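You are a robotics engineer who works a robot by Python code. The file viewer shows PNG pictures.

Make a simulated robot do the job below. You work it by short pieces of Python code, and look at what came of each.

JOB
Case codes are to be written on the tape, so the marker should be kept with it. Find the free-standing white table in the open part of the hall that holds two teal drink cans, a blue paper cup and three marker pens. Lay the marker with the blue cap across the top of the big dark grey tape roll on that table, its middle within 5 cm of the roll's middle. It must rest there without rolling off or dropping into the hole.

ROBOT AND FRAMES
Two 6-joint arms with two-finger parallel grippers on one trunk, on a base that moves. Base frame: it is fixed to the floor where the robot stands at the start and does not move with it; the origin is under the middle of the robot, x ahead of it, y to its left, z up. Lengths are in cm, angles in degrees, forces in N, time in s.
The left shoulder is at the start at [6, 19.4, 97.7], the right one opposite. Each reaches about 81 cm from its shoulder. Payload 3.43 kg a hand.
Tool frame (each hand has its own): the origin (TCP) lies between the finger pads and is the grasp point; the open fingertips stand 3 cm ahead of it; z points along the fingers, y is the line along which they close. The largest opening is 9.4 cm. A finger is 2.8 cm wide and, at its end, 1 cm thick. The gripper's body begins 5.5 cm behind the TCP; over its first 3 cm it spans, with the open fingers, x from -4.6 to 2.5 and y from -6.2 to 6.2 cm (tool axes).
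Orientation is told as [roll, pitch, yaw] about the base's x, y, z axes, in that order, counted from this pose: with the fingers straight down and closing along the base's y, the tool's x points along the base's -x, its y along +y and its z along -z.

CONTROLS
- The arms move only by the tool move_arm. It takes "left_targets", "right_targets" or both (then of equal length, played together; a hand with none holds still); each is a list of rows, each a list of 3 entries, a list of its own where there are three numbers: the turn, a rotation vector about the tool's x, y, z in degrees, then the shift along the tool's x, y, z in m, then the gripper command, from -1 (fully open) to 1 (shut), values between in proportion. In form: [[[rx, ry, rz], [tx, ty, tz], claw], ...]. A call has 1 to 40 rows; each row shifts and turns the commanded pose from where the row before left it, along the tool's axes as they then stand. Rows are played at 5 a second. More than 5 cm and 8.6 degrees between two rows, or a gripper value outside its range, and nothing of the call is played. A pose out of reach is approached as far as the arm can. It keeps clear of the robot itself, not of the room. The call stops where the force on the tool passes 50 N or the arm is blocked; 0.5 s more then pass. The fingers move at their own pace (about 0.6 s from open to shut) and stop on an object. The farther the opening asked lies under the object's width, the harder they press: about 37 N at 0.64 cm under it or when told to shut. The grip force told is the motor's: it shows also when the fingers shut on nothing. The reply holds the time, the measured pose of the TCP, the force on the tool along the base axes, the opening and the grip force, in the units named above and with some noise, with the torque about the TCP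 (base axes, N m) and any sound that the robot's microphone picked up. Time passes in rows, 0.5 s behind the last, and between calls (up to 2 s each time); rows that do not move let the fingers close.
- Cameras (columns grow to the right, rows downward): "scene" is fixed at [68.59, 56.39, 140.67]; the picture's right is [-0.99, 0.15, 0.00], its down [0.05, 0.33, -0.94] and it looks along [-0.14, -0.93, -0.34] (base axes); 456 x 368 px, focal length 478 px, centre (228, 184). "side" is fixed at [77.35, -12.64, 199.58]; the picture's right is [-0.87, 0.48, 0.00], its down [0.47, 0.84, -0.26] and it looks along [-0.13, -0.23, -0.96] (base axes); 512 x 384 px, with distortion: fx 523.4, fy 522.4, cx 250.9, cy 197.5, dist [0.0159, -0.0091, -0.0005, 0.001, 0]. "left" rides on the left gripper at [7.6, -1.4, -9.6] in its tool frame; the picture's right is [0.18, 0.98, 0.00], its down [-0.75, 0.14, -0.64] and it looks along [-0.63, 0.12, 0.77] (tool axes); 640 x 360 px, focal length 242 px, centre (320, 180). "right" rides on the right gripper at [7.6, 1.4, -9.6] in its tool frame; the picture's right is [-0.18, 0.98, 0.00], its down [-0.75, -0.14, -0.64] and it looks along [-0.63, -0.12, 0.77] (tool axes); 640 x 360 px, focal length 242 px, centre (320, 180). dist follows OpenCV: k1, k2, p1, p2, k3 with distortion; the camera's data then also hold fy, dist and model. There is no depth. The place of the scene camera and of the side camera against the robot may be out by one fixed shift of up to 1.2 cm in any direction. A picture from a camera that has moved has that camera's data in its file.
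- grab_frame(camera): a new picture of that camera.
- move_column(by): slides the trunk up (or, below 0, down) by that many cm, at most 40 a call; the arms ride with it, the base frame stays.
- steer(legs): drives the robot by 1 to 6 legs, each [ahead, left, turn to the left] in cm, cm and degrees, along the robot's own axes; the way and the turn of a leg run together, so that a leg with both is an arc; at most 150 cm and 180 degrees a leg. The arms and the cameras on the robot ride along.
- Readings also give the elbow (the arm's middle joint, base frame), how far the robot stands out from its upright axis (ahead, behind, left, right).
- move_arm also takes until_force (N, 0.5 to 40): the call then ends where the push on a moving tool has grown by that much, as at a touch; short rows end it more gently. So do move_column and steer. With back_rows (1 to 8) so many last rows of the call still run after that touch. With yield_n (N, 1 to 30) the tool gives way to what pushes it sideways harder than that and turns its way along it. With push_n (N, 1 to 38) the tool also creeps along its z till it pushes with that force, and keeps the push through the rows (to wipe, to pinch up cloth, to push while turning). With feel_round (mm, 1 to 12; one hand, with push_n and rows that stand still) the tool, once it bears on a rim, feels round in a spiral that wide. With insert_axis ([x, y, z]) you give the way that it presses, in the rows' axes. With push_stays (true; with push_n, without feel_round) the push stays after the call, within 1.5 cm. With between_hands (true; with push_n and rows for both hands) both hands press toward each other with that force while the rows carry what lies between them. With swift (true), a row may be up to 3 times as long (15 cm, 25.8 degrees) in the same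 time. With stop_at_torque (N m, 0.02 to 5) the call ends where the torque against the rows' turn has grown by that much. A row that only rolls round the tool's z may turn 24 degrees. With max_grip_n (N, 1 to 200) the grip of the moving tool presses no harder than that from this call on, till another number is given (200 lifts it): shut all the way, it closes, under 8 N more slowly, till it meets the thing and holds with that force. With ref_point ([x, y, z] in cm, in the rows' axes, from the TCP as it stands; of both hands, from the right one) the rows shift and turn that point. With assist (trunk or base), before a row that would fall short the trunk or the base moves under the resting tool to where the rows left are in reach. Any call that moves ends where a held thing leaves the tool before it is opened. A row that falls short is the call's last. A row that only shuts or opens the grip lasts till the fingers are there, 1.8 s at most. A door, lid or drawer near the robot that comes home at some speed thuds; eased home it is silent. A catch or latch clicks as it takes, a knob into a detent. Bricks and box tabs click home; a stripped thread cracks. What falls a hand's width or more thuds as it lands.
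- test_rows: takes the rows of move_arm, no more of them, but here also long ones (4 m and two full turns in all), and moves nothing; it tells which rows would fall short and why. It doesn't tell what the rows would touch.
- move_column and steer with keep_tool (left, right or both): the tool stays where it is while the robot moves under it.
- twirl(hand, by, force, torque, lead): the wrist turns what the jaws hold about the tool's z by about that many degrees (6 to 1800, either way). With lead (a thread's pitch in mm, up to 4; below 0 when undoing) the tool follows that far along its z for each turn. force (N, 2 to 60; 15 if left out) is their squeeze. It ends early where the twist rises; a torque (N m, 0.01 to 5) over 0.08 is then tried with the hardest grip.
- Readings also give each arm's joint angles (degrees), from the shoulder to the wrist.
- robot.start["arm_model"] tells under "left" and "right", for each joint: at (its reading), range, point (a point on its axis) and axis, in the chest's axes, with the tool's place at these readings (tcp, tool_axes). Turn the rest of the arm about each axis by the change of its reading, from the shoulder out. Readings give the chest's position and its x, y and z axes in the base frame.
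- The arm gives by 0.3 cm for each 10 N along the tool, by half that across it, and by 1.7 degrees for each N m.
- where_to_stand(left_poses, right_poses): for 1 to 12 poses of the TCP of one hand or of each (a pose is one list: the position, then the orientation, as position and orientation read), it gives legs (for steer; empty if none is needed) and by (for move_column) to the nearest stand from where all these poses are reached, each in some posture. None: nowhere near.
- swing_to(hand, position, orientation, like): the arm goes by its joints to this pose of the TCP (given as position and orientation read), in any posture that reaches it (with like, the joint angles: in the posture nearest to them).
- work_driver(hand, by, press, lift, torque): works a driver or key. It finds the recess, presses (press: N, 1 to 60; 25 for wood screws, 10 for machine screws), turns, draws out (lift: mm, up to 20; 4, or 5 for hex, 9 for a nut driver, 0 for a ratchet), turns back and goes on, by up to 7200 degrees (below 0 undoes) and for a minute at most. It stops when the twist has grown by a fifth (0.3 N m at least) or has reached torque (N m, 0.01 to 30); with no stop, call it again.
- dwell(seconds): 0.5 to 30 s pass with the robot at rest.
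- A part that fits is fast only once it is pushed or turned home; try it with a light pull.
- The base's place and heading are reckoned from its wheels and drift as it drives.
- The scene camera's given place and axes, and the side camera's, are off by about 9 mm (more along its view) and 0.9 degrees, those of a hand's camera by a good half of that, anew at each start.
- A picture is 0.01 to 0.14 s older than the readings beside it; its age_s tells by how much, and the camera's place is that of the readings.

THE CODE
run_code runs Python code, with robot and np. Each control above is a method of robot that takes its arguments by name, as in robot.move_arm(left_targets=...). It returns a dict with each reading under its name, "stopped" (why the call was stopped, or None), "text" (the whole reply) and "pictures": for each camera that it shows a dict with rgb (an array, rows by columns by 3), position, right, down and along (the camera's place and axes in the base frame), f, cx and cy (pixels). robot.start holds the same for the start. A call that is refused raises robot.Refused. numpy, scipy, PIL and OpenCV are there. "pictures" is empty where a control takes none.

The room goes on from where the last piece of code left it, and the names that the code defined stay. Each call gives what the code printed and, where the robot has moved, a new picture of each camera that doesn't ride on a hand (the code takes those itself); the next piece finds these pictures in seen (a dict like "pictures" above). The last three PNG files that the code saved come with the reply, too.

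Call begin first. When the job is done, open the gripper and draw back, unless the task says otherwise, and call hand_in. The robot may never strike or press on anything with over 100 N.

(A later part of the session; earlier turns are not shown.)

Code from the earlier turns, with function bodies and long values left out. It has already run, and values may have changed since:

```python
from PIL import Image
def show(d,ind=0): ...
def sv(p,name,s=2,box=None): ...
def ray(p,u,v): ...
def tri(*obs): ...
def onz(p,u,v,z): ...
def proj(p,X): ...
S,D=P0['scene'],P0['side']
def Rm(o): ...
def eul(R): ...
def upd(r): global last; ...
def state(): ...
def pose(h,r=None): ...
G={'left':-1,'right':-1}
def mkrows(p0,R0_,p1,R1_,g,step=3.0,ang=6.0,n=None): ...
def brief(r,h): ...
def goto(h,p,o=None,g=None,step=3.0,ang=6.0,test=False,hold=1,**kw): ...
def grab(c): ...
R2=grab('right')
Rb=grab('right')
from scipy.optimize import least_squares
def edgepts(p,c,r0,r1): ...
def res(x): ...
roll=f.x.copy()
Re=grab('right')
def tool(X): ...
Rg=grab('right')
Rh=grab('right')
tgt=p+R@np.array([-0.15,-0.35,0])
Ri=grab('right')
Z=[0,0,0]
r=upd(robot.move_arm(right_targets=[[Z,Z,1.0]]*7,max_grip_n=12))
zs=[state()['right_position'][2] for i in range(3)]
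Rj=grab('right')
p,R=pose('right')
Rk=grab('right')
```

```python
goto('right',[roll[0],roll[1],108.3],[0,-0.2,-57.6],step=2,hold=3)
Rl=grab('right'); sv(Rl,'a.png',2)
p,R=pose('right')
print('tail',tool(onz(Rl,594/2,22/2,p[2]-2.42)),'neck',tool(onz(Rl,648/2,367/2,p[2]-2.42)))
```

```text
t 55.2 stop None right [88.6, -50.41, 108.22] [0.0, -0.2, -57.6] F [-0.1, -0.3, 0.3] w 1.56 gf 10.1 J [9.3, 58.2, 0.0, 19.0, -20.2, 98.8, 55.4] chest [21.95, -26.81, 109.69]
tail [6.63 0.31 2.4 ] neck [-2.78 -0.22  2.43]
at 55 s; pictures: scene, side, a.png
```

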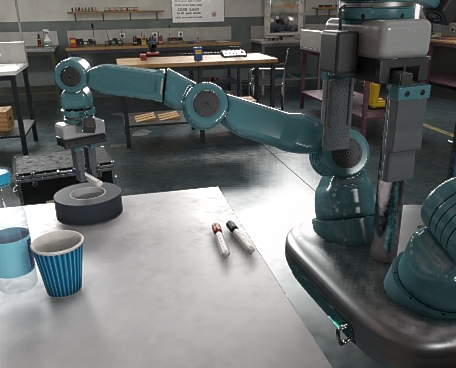

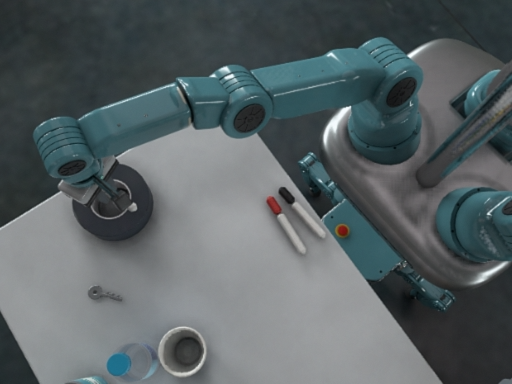

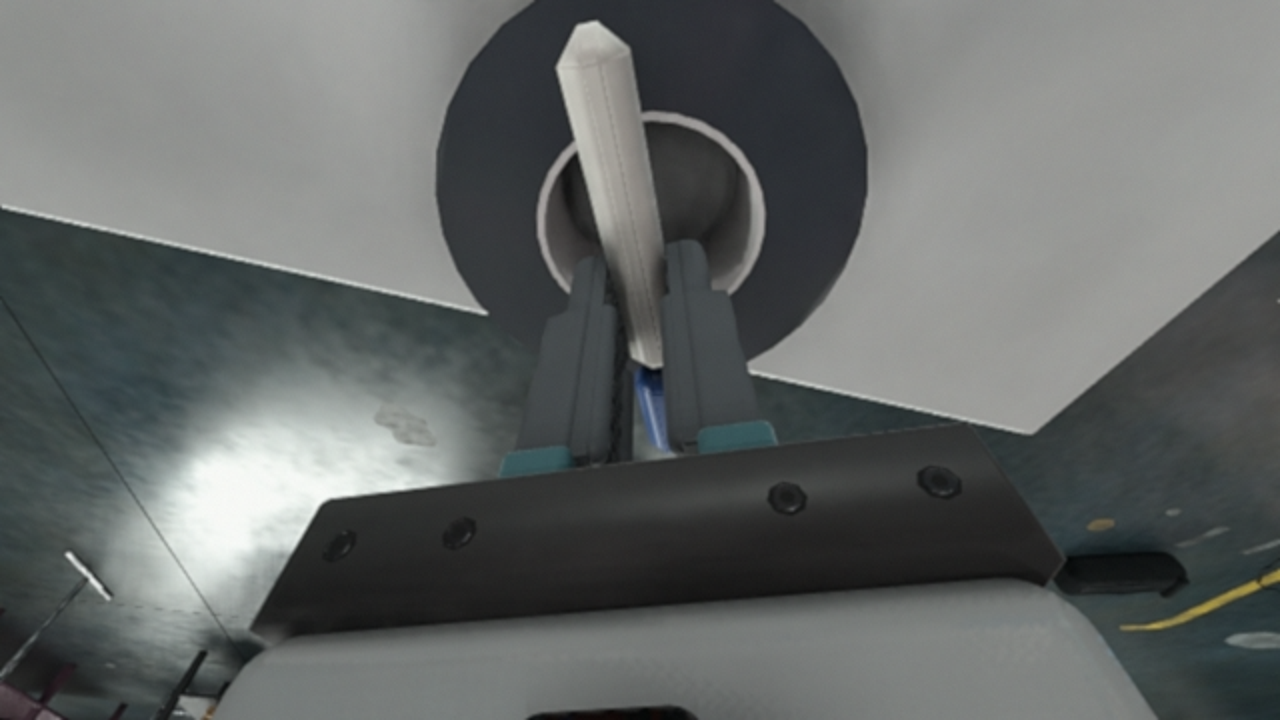

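```python
pts=[(537,220),(550,170),(570,144),(655,111),(700,121),(745,155),(766,210),(755,262),(735,291),(550,272)]
for z in (101.7,102.0):
    q=np.array([onz(Rl,u/2,v/2,z) for u,v in pts]);g=least_squares(lambda x:np.hypot(q[:,0]-x[0],q[:,1]-x[1])-x[2],[88,-50,4]);print(z,g.x.round(2),tool([g.x[0],g.x[1],z]))
    if z==101.7: cen=g.x[:2].copy()
cen=(cen+g.x[:2])/2
tgt=np.r_[cen,0]+R@np.array([0.15,-0.05,0]);print(tgt)
goto('right',[tgt[0],tgt[1],106.2],[0,-0.2,-57.6],step=0.7,hold=3)
Rm_=grab('right'); sv(Rm_,'a.png',2)
```

```text
101.7 [ 89.02 -50.35   4.05] [-0.15  0.39  6.52]
102.0 [ 88.96 -50.21   3.98] [-0.    0.41  6.22]
[ 8.88700093e+01 -5.01774553e+01 -5.23597712e-04]
t 56.5 stop None right [88.86, -50.32, 106.1] [0.0, -0.2, -57.6] F [-0.2, -0.3, -0.2] w 1.56 gf 10.0 J [9.9, 56.2, 0.0, 27.1, -19.9, 92.9, 57.0] chest [21.96, -26.79, 109.69]
at 57 s; pictures: scene, side, a.png
```

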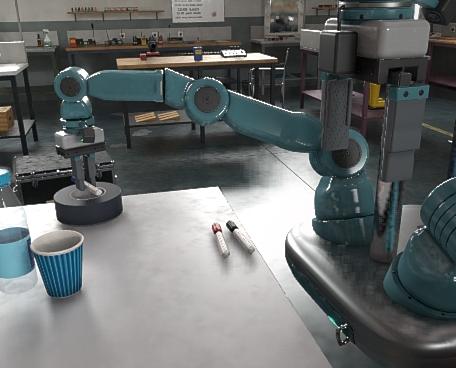

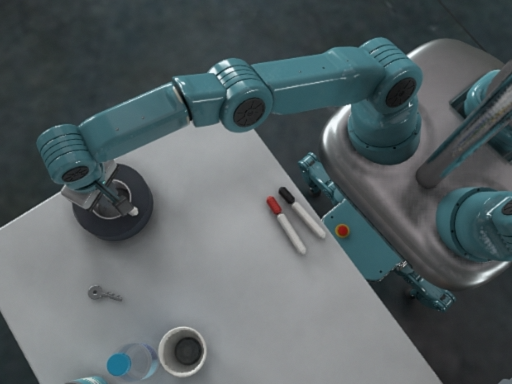

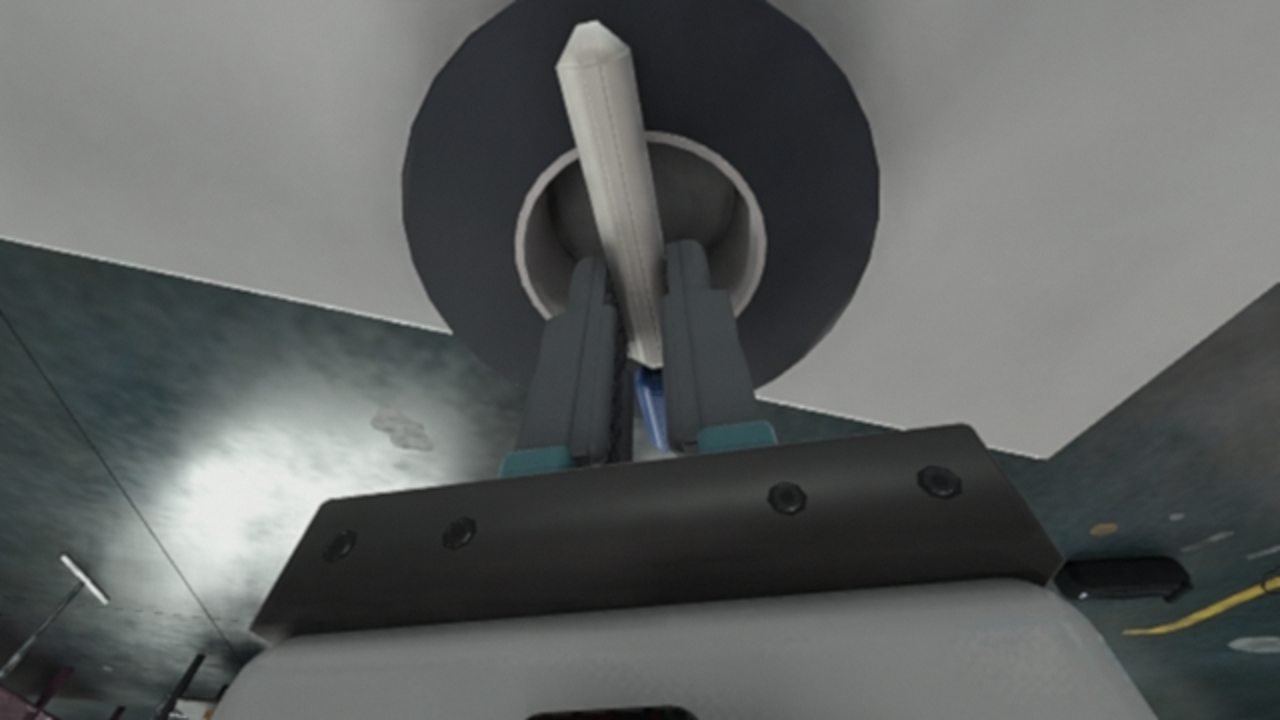

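```python
r=upd(robot.move_arm(right_targets=[[Z,[0,0,0.0007],1.0]]*26,until_force=2.5)); brief(r,'right')
r=upd(robot.dwell(seconds=1)); brief(r,'right'); print(r['right_wrist_torque'])
Rn=grab('right'); sv(Rn,'a.png',2)
```

```text
t 60.8 stop stopped in row 19 (right hand): the force on the tool changed by as much as was asked; the commanded pose now lies on the row's line, as far along as the tool got right [88.92, -50.42, 105.17] [0.0, -0.2, -57.6] F [-0.9, -0.3, 0.4] w 1.56 gf 10.1 J [10.2, 55.7, 0.0, 30.1, -19.9, 90.5, 57.5] chest [21.94, -26.8, 109.69]
t 61.8 stop None right [88.94, -50.42, 105.17] [0.0, -0.2, -57.6] F [-0.7, -0.6, -0.6] w 1.56 gf 9.7 J [10.2, 55.7, 0.0, 30.1, -19.9, 90.5, 57.5] chest [21.95, -26.8, 109.69]
[-0.02, 0.01, -0.01]
at 62 s; pictures: scene, side, a.png
```

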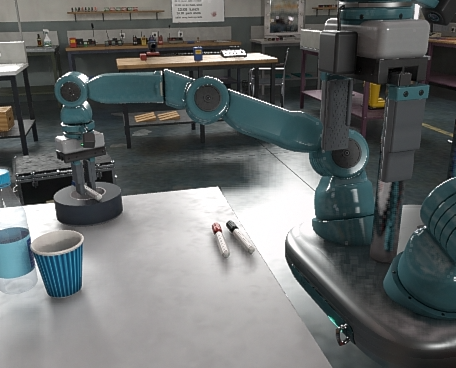

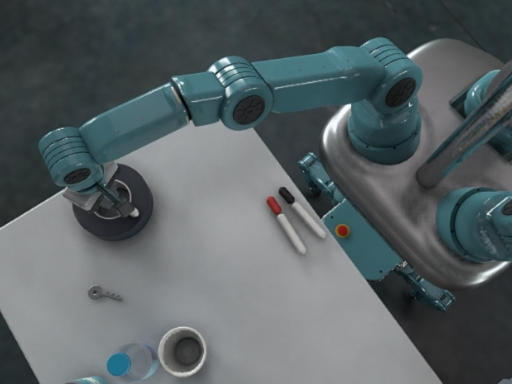

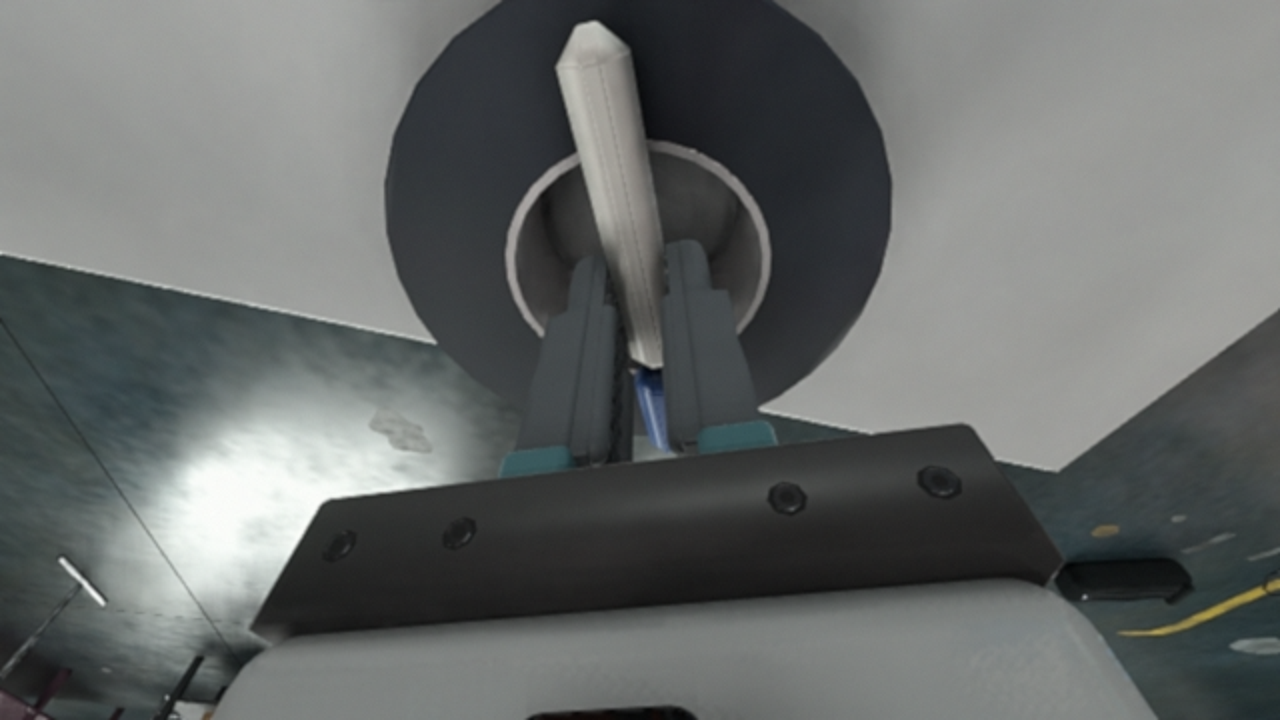

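```python
for i in range(7):
    r=upd(robot.move_arm(right_targets=[[Z,[0,0,0.0005],1.0]]+[[Z,Z,1.0]]*5))
    print(r['right_position'],r['right_ft_force'],r['right_wrist_torque'],r['stopped'])
    if r['right_ft_force'][2]>0.8: break
Ro=grab('right'); sv(Ro,'a.png',2)
```

```text
[88.94, -50.42, 105.17] [-1.2, 0.0, 0.4] [-0.03, -0.04, 0.02] None
[88.92, -50.42, 105.17] [1.0, -0.1, 2.5] [0.05, 0.01, -0.05] None
at 64 s; pictures: scene, side, a.png
```

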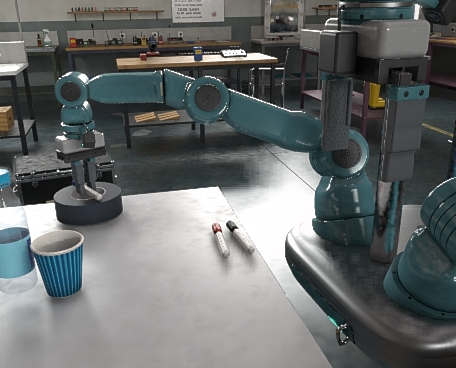

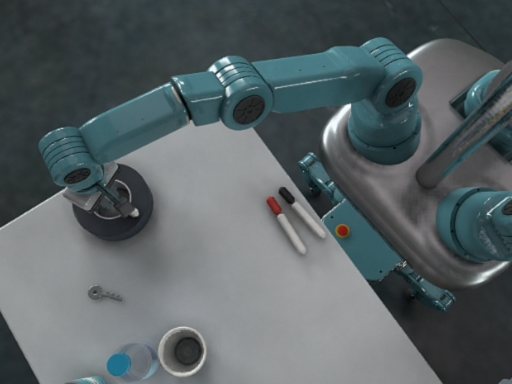

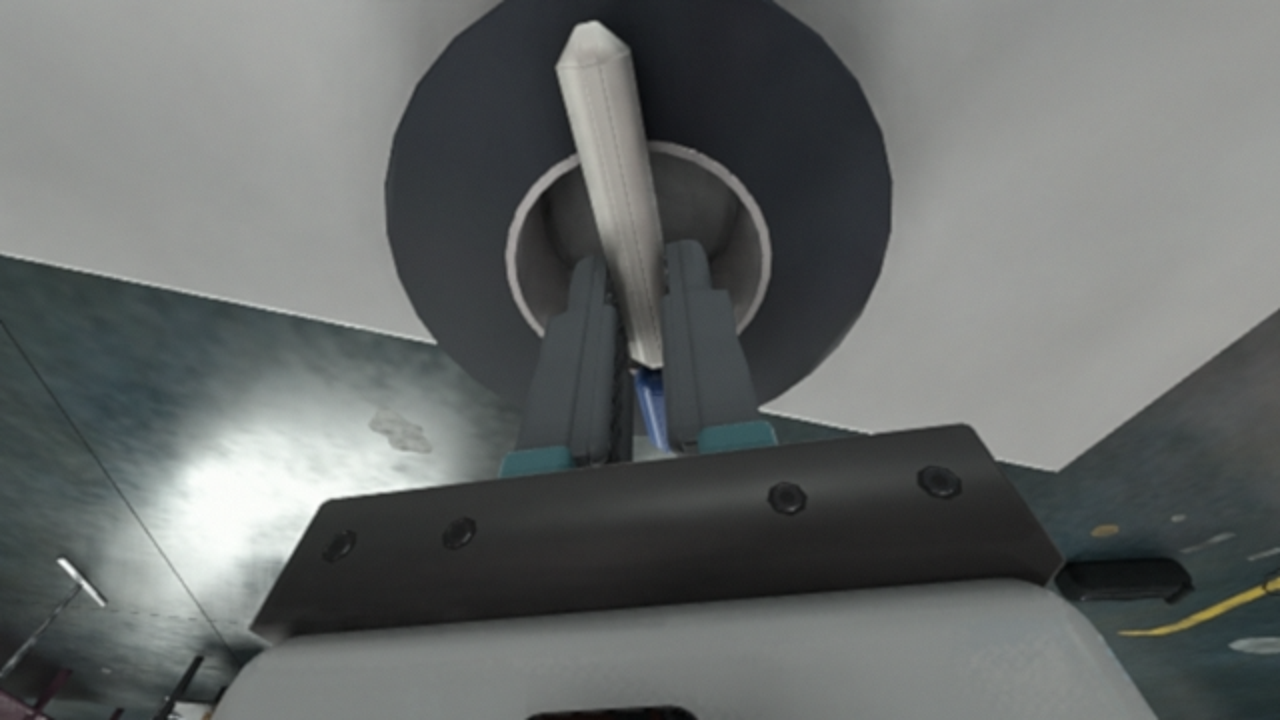

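```python
r=upd(robot.move_arm(right_targets=[[Z,[0,0,-0.0006],1.0]]+[[Z,Z,1.0]]*4)); brief(r,'right')
gw=lambda w:1-w/4.7
rows=[]
for w in (1.3,1.65,2.0,2.4): rows+=[[Z,Z,gw(w)]]*3
G['right']=gw(2.4)
r=upd(robot.move_arm(right_targets=rows)); brief(r,'right')
Rp=grab('right'); sv(Rp,'a.png',2)
upd(robot.dwell(seconds=2)); Rq=grab('right'); sv(Rq,'b.png',2)
```

```text
t 65.5 stop None right [88.92, -50.42, 105.17] [0.0, -0.2, -57.6] F [-0.3, -0.7, 2.5] w 1.56 gf 10.0 J [10.3, 55.6, 0.0, 30.2, -19.9, 90.3, 57.5] chest [21.93, -26.8, 109.69]
t 68.1 stop None right [88.97, -50.42, 105.15] [0.0, -0.2, -57.6] F [-0.3, -0.9, 0.2] w 2.39 gf 0.0 J [10.3, 55.8, 0.0, 29.8, -19.9, 90.5, 57.5] chest [21.96, -26.81, 109.69]
at 70 s; pictures: scene, side, a.png, b.png
```

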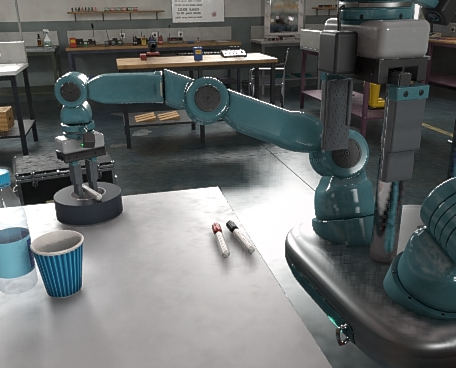

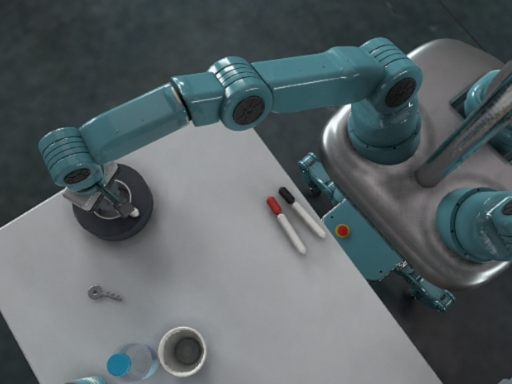

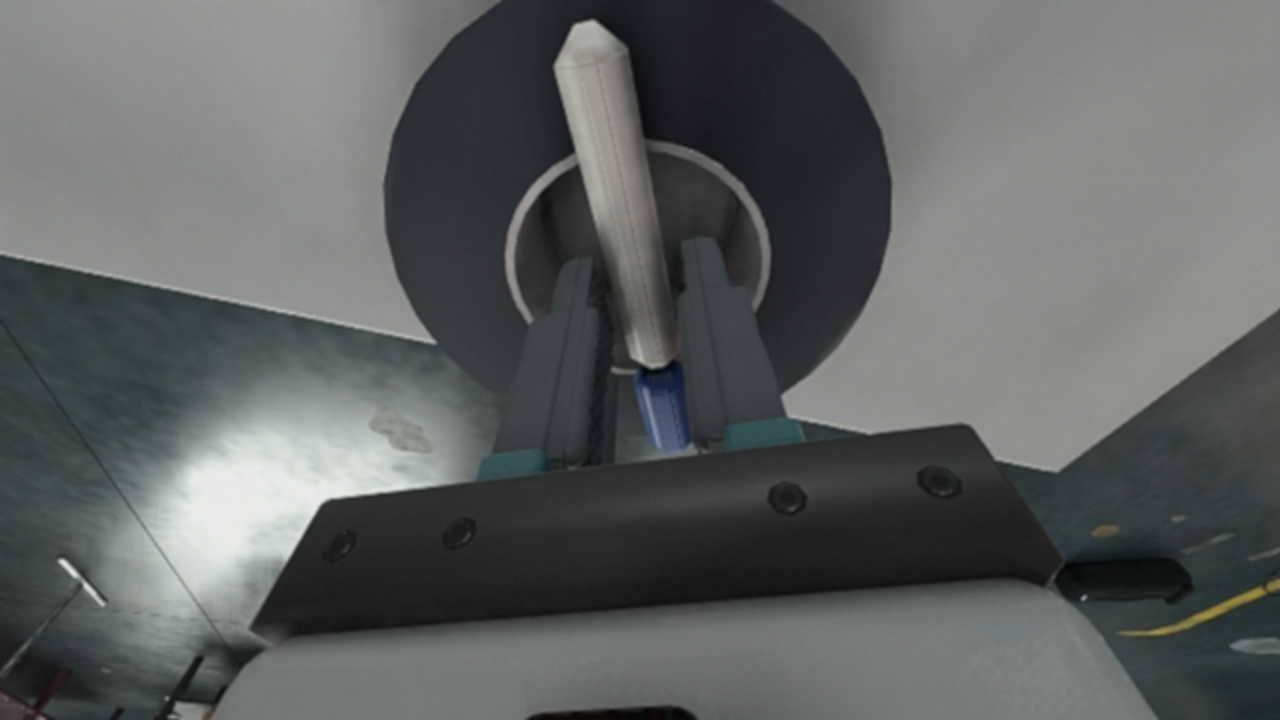

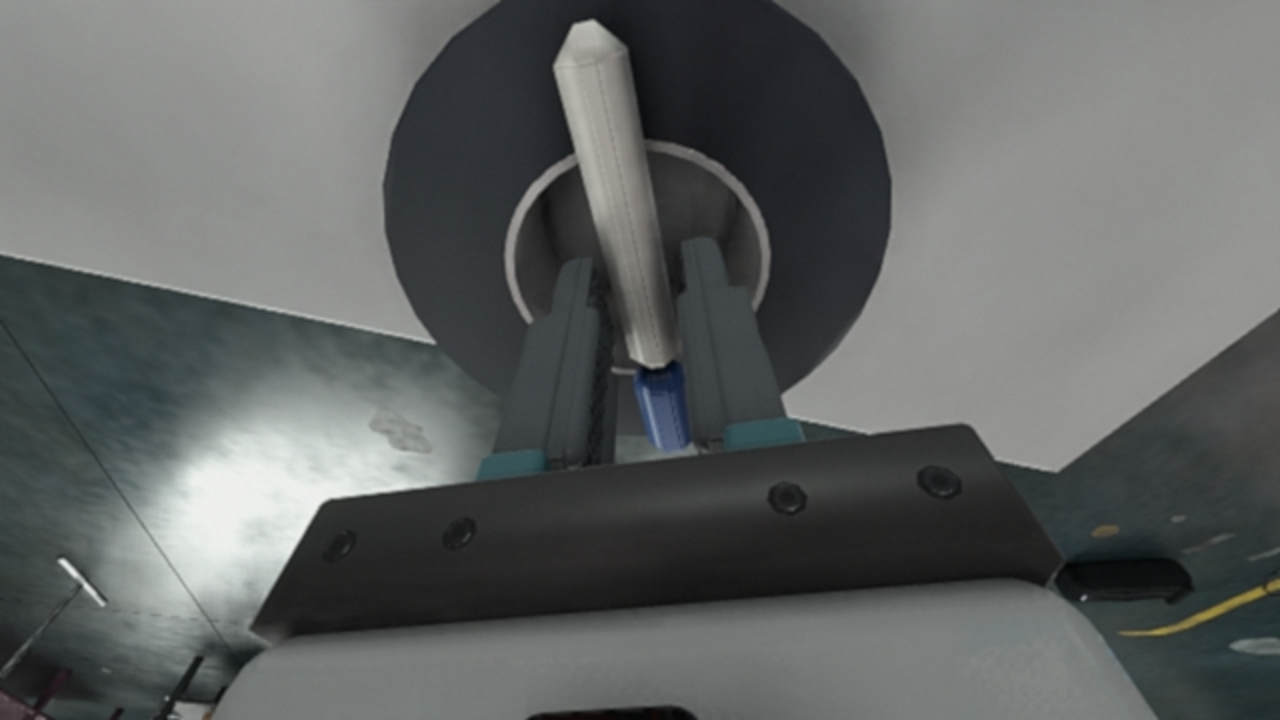

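```python
G['right']=gw(4.2)
r=upd(robot.move_arm(right_targets=[[Z,Z,gw(3.0)],[Z,Z,gw(3.6)]]+[[Z,Z,gw(4.2)]]*3)); brief(r,'right')
r=upd(robot.move_arm(right_targets=[[Z,[0,0,-0.005],gw(4.2)]]*8+[[Z,Z,gw(4.2)]]*2)); brief(r,'right')
Rr=grab('right'); sv(Rr,'a.png',2)
if r['right_position'][2]>108.5:
    goto('right',[83,-48,115],[0,0,-45],step=1.5)
    goto('right',[76,-51,120],[0,0,0],g=-1,step=2,hold=3)
    Rs=grab('right'); sv(Rs,'b.png',2)
```

```text
t 71.5 stop None right [88.96, -50.42, 105.15] [0.0, -0.2, -57.6] F [0.4, -0.7, -0.6] w 4.22 gf 0.1 J [10.3, 55.8, 0.0, 29.8, -19.9, 90.5, 57.5] chest [21.95, -26.8, 109.69]
t 73.2 stop None right [88.83, -50.3, 107.69] [0.0, -0.2, -57.6] F [-0.1, 0.1, 0.4] w 4.22 gf 0.1 J [9.3, 63.6, 0.0, 8.4, -20.5, 103.6, 53.7] chest [21.8, -26.62, 109.65]
at 73 s; pictures: scene, side, a.png
```

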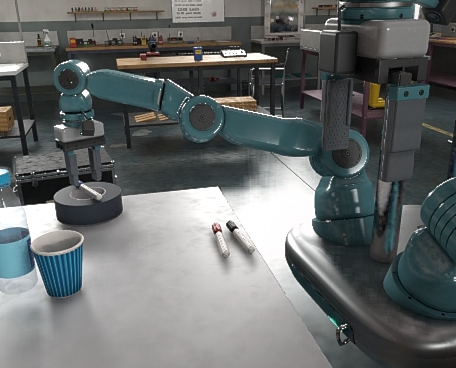

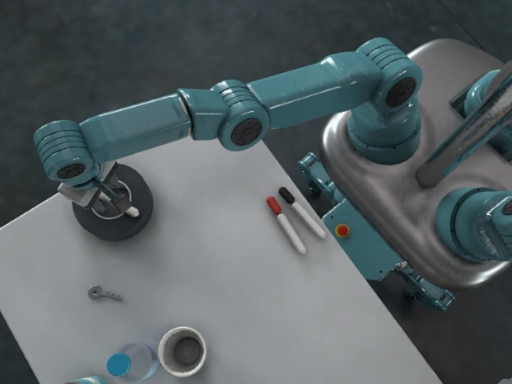

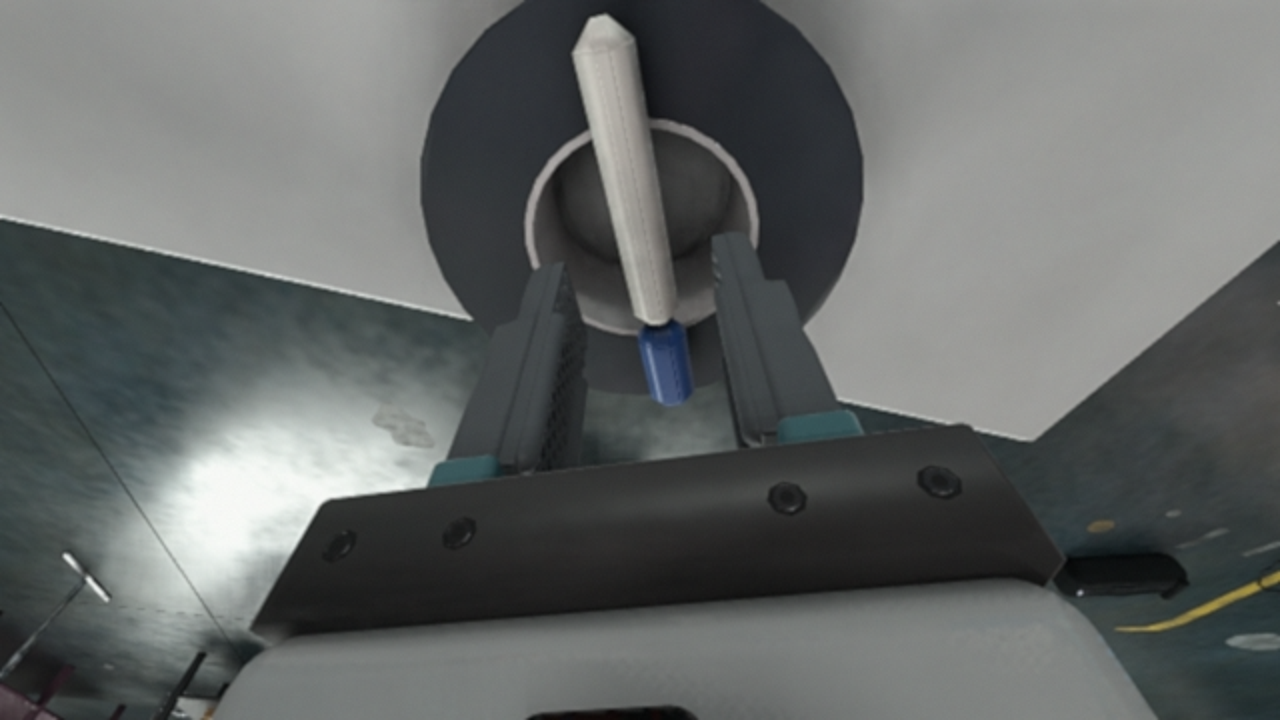

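```python
r=upd(robot.move_column(by=4)); brief(r,'right')
if r['right_position'][2]>110.5:
    goto('right',[82,-49,116],[0,0,-45],step=1.5)
    goto('right',[76,-51,120],[0,0,0],g=-1,step=2,hold=3)
    Rs=grab('right'); sv(Rs,'b.png',2)
```

```text
t 74.3 stop None right [88.79, -50.21, 111.6] [0.0, -0.2, -57.6] F [0.1, -0.4, 0.7] w 4.22 gf 0.0 J [9.3, 63.7, 0.0, 8.3, -20.5, 103.7, 53.6] chest [21.98, -26.73, 113.58]
t 76.2 stop None right [82.11, -48.89, 116.03] [0.3, 0.2, -45.1] F [0.0, 0.5, 0.5] w 4.22 gf 0.0 J [6.2, 33.7, 0.0, 59.9, -19.7, 84.3, 51.3] chest [22.09, -26.8, 113.71]
t 78.6 stop None right [75.93, -51.15, 120.08] [-0.3, -0.1, 0.0] F [0.2, 0.9, -0.3] w 9.42 gf 0.0 J [6.2, 20.0, 0.0, 74.0, -20.4, 84.1, 6.6] chest [22.04, -26.79, 113.71]
at 79 s; pictures: scene, side, b.png
```

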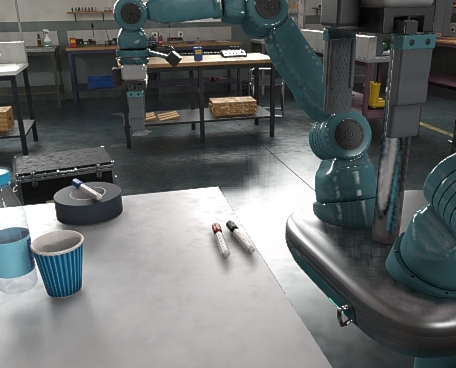

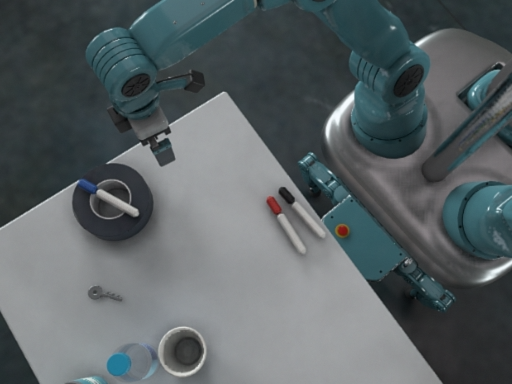

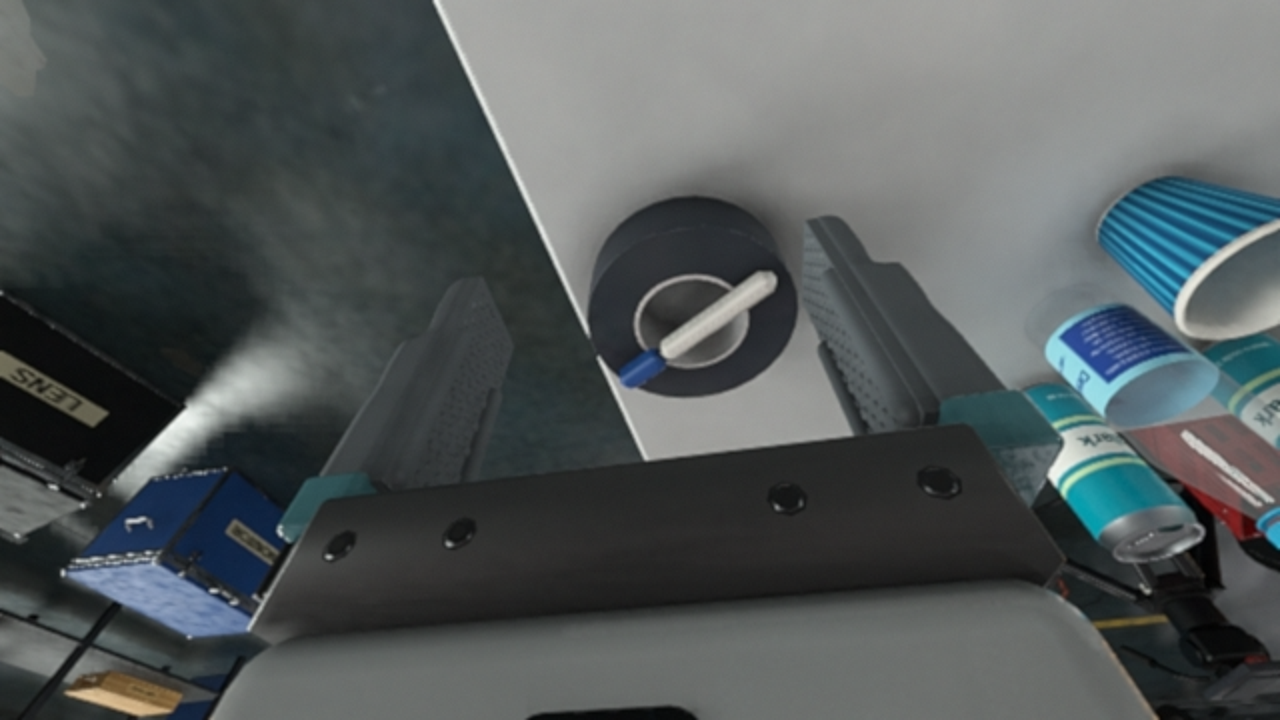

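```python
a=onz(Rs,621/2,382/2,102.8);b=onz(Rs,775/2,275/2,102.8);c=onz(Rs,691/2,322/2,101.95)
print('marker mid',(a+b)/2,'roll',c,'offset',np.linalg.norm(((a+b)/2-c)[:2]))
Da=seen['side']
goto('right',[60,-56,130],[0,0,10],step=3,hold=2)
r=upd(robot.dwell(seconds=10)); print(r['text'])
Db=grab('side')
box=(55,145,175,255)
W=np.hstack([np.array(Image.fromarray(x['rgb']).crop(box).resize((480,440),Image.BICUBIC)) for x in (D,Da,Db)])
Image.fromarray(W).save('a.png')
Image.fromarray(((D['rgb'].astype(int)+Db['rgb'])//2).astype('uint8')).resize((1024,768),Image.BICUBIC).save('b.png')
```

```text
marker mid [ 88.67 -50.17 102.8 ] roll [ 88.33 -50.07 101.95] offset 0.35440090293339066
t 81.0 stop None right [60.11, -56.23, 129.94] [0.2, -0.1, 9.9] F [0.9, -0.8, 0.1] w 9.42 gf 0.1 J [7.0, -8.4, 0.0, 88.3, -19.9, 97.0, -8.9] chest [22.05, -26.78, 113.71]
time_s: 91.0
left_position: [50.74, 12.55, 133.87]
left_orientation: [-0.4, 0.3, 11.0]
left_ft_force: [0.0, -0.1, -0.9]
left_mean force: [-0.03, -0.07, -0.01]
left_wrist_torque: [0.03, 0.02, 0.02]
left_width: 9.39
left_finger_force: 0.0
left_joint angles: [-2.0, 0.5, 0.0, 73.8, -20.4, 105.8, -3.6]
left_elbow: [25.67, 4.84, 143.75]
right_position: [60.11, -56.22, 129.93]
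right_orientation: [0.2, -0.1, 9.9]
right_ft_force: [0.5, 0.4, 0.2]
right_mean force: [-0.02, -0.05, -0.04]
right_wrist_torque: [0.0, -0.03, -0.01]
right_width: 9.42
right_finger_force: 0.1
right_joint angles: [7.0, -8.4, 0.0, 88.3, -19.9, 97.0, -8.9]
right_elbow: [32.4, -55.55, 143.9]
trunk travel left (down, up): [-56.6, 2.4]
robot x, y, heading: [21.83, -26.97, 11.1]
stands out: [40.4, 31.3, 39.2, 42.4]
chest position: [22.04, -26.8, 113.71]
chest axes: [[0.9816, 0.1908, 0.0], [-0.1908, 0.9816, 0.0], [0.0, 0.0, 1.0]]
at 91 s; pictures: scene, side, a.png, b.png
```

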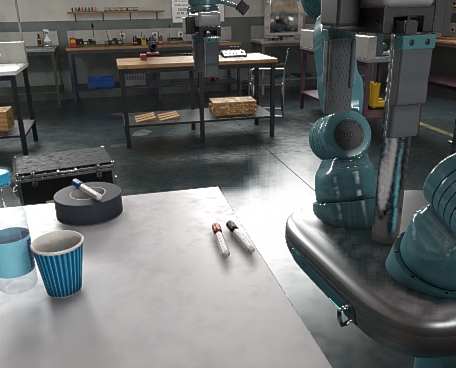

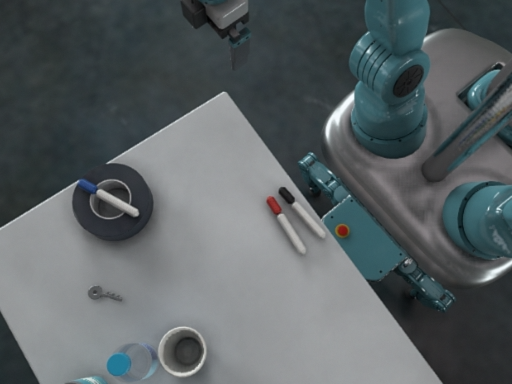

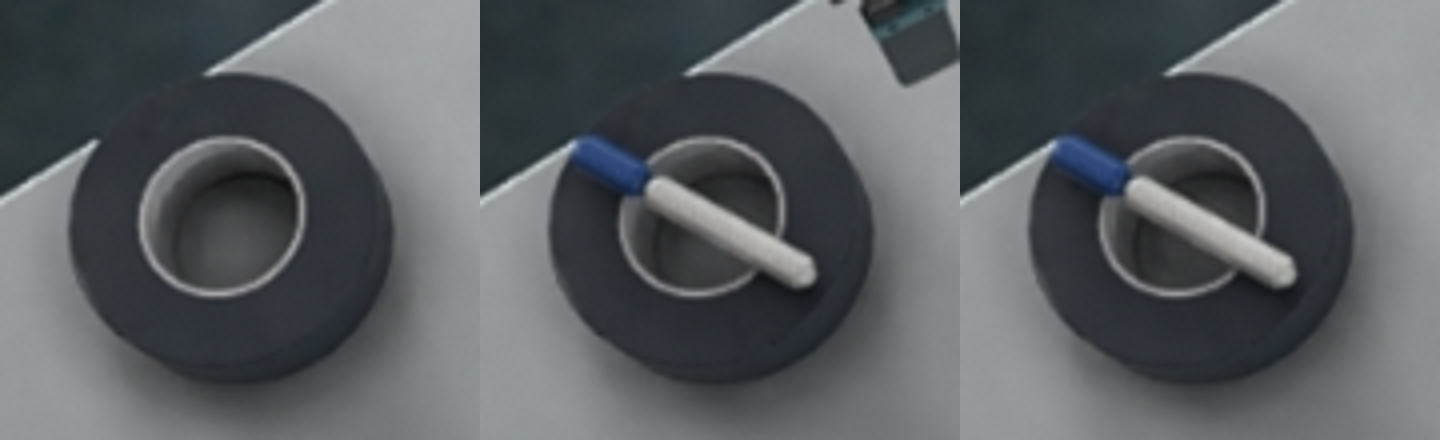

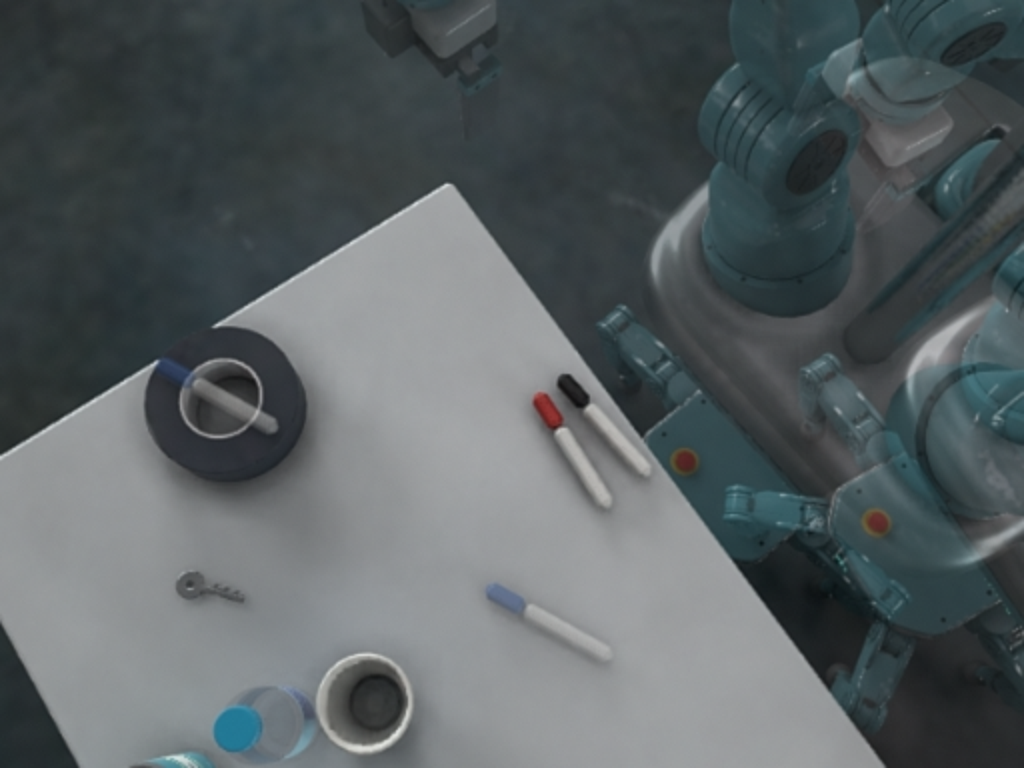

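Request:
hand_in()

```text
Handed in.
```

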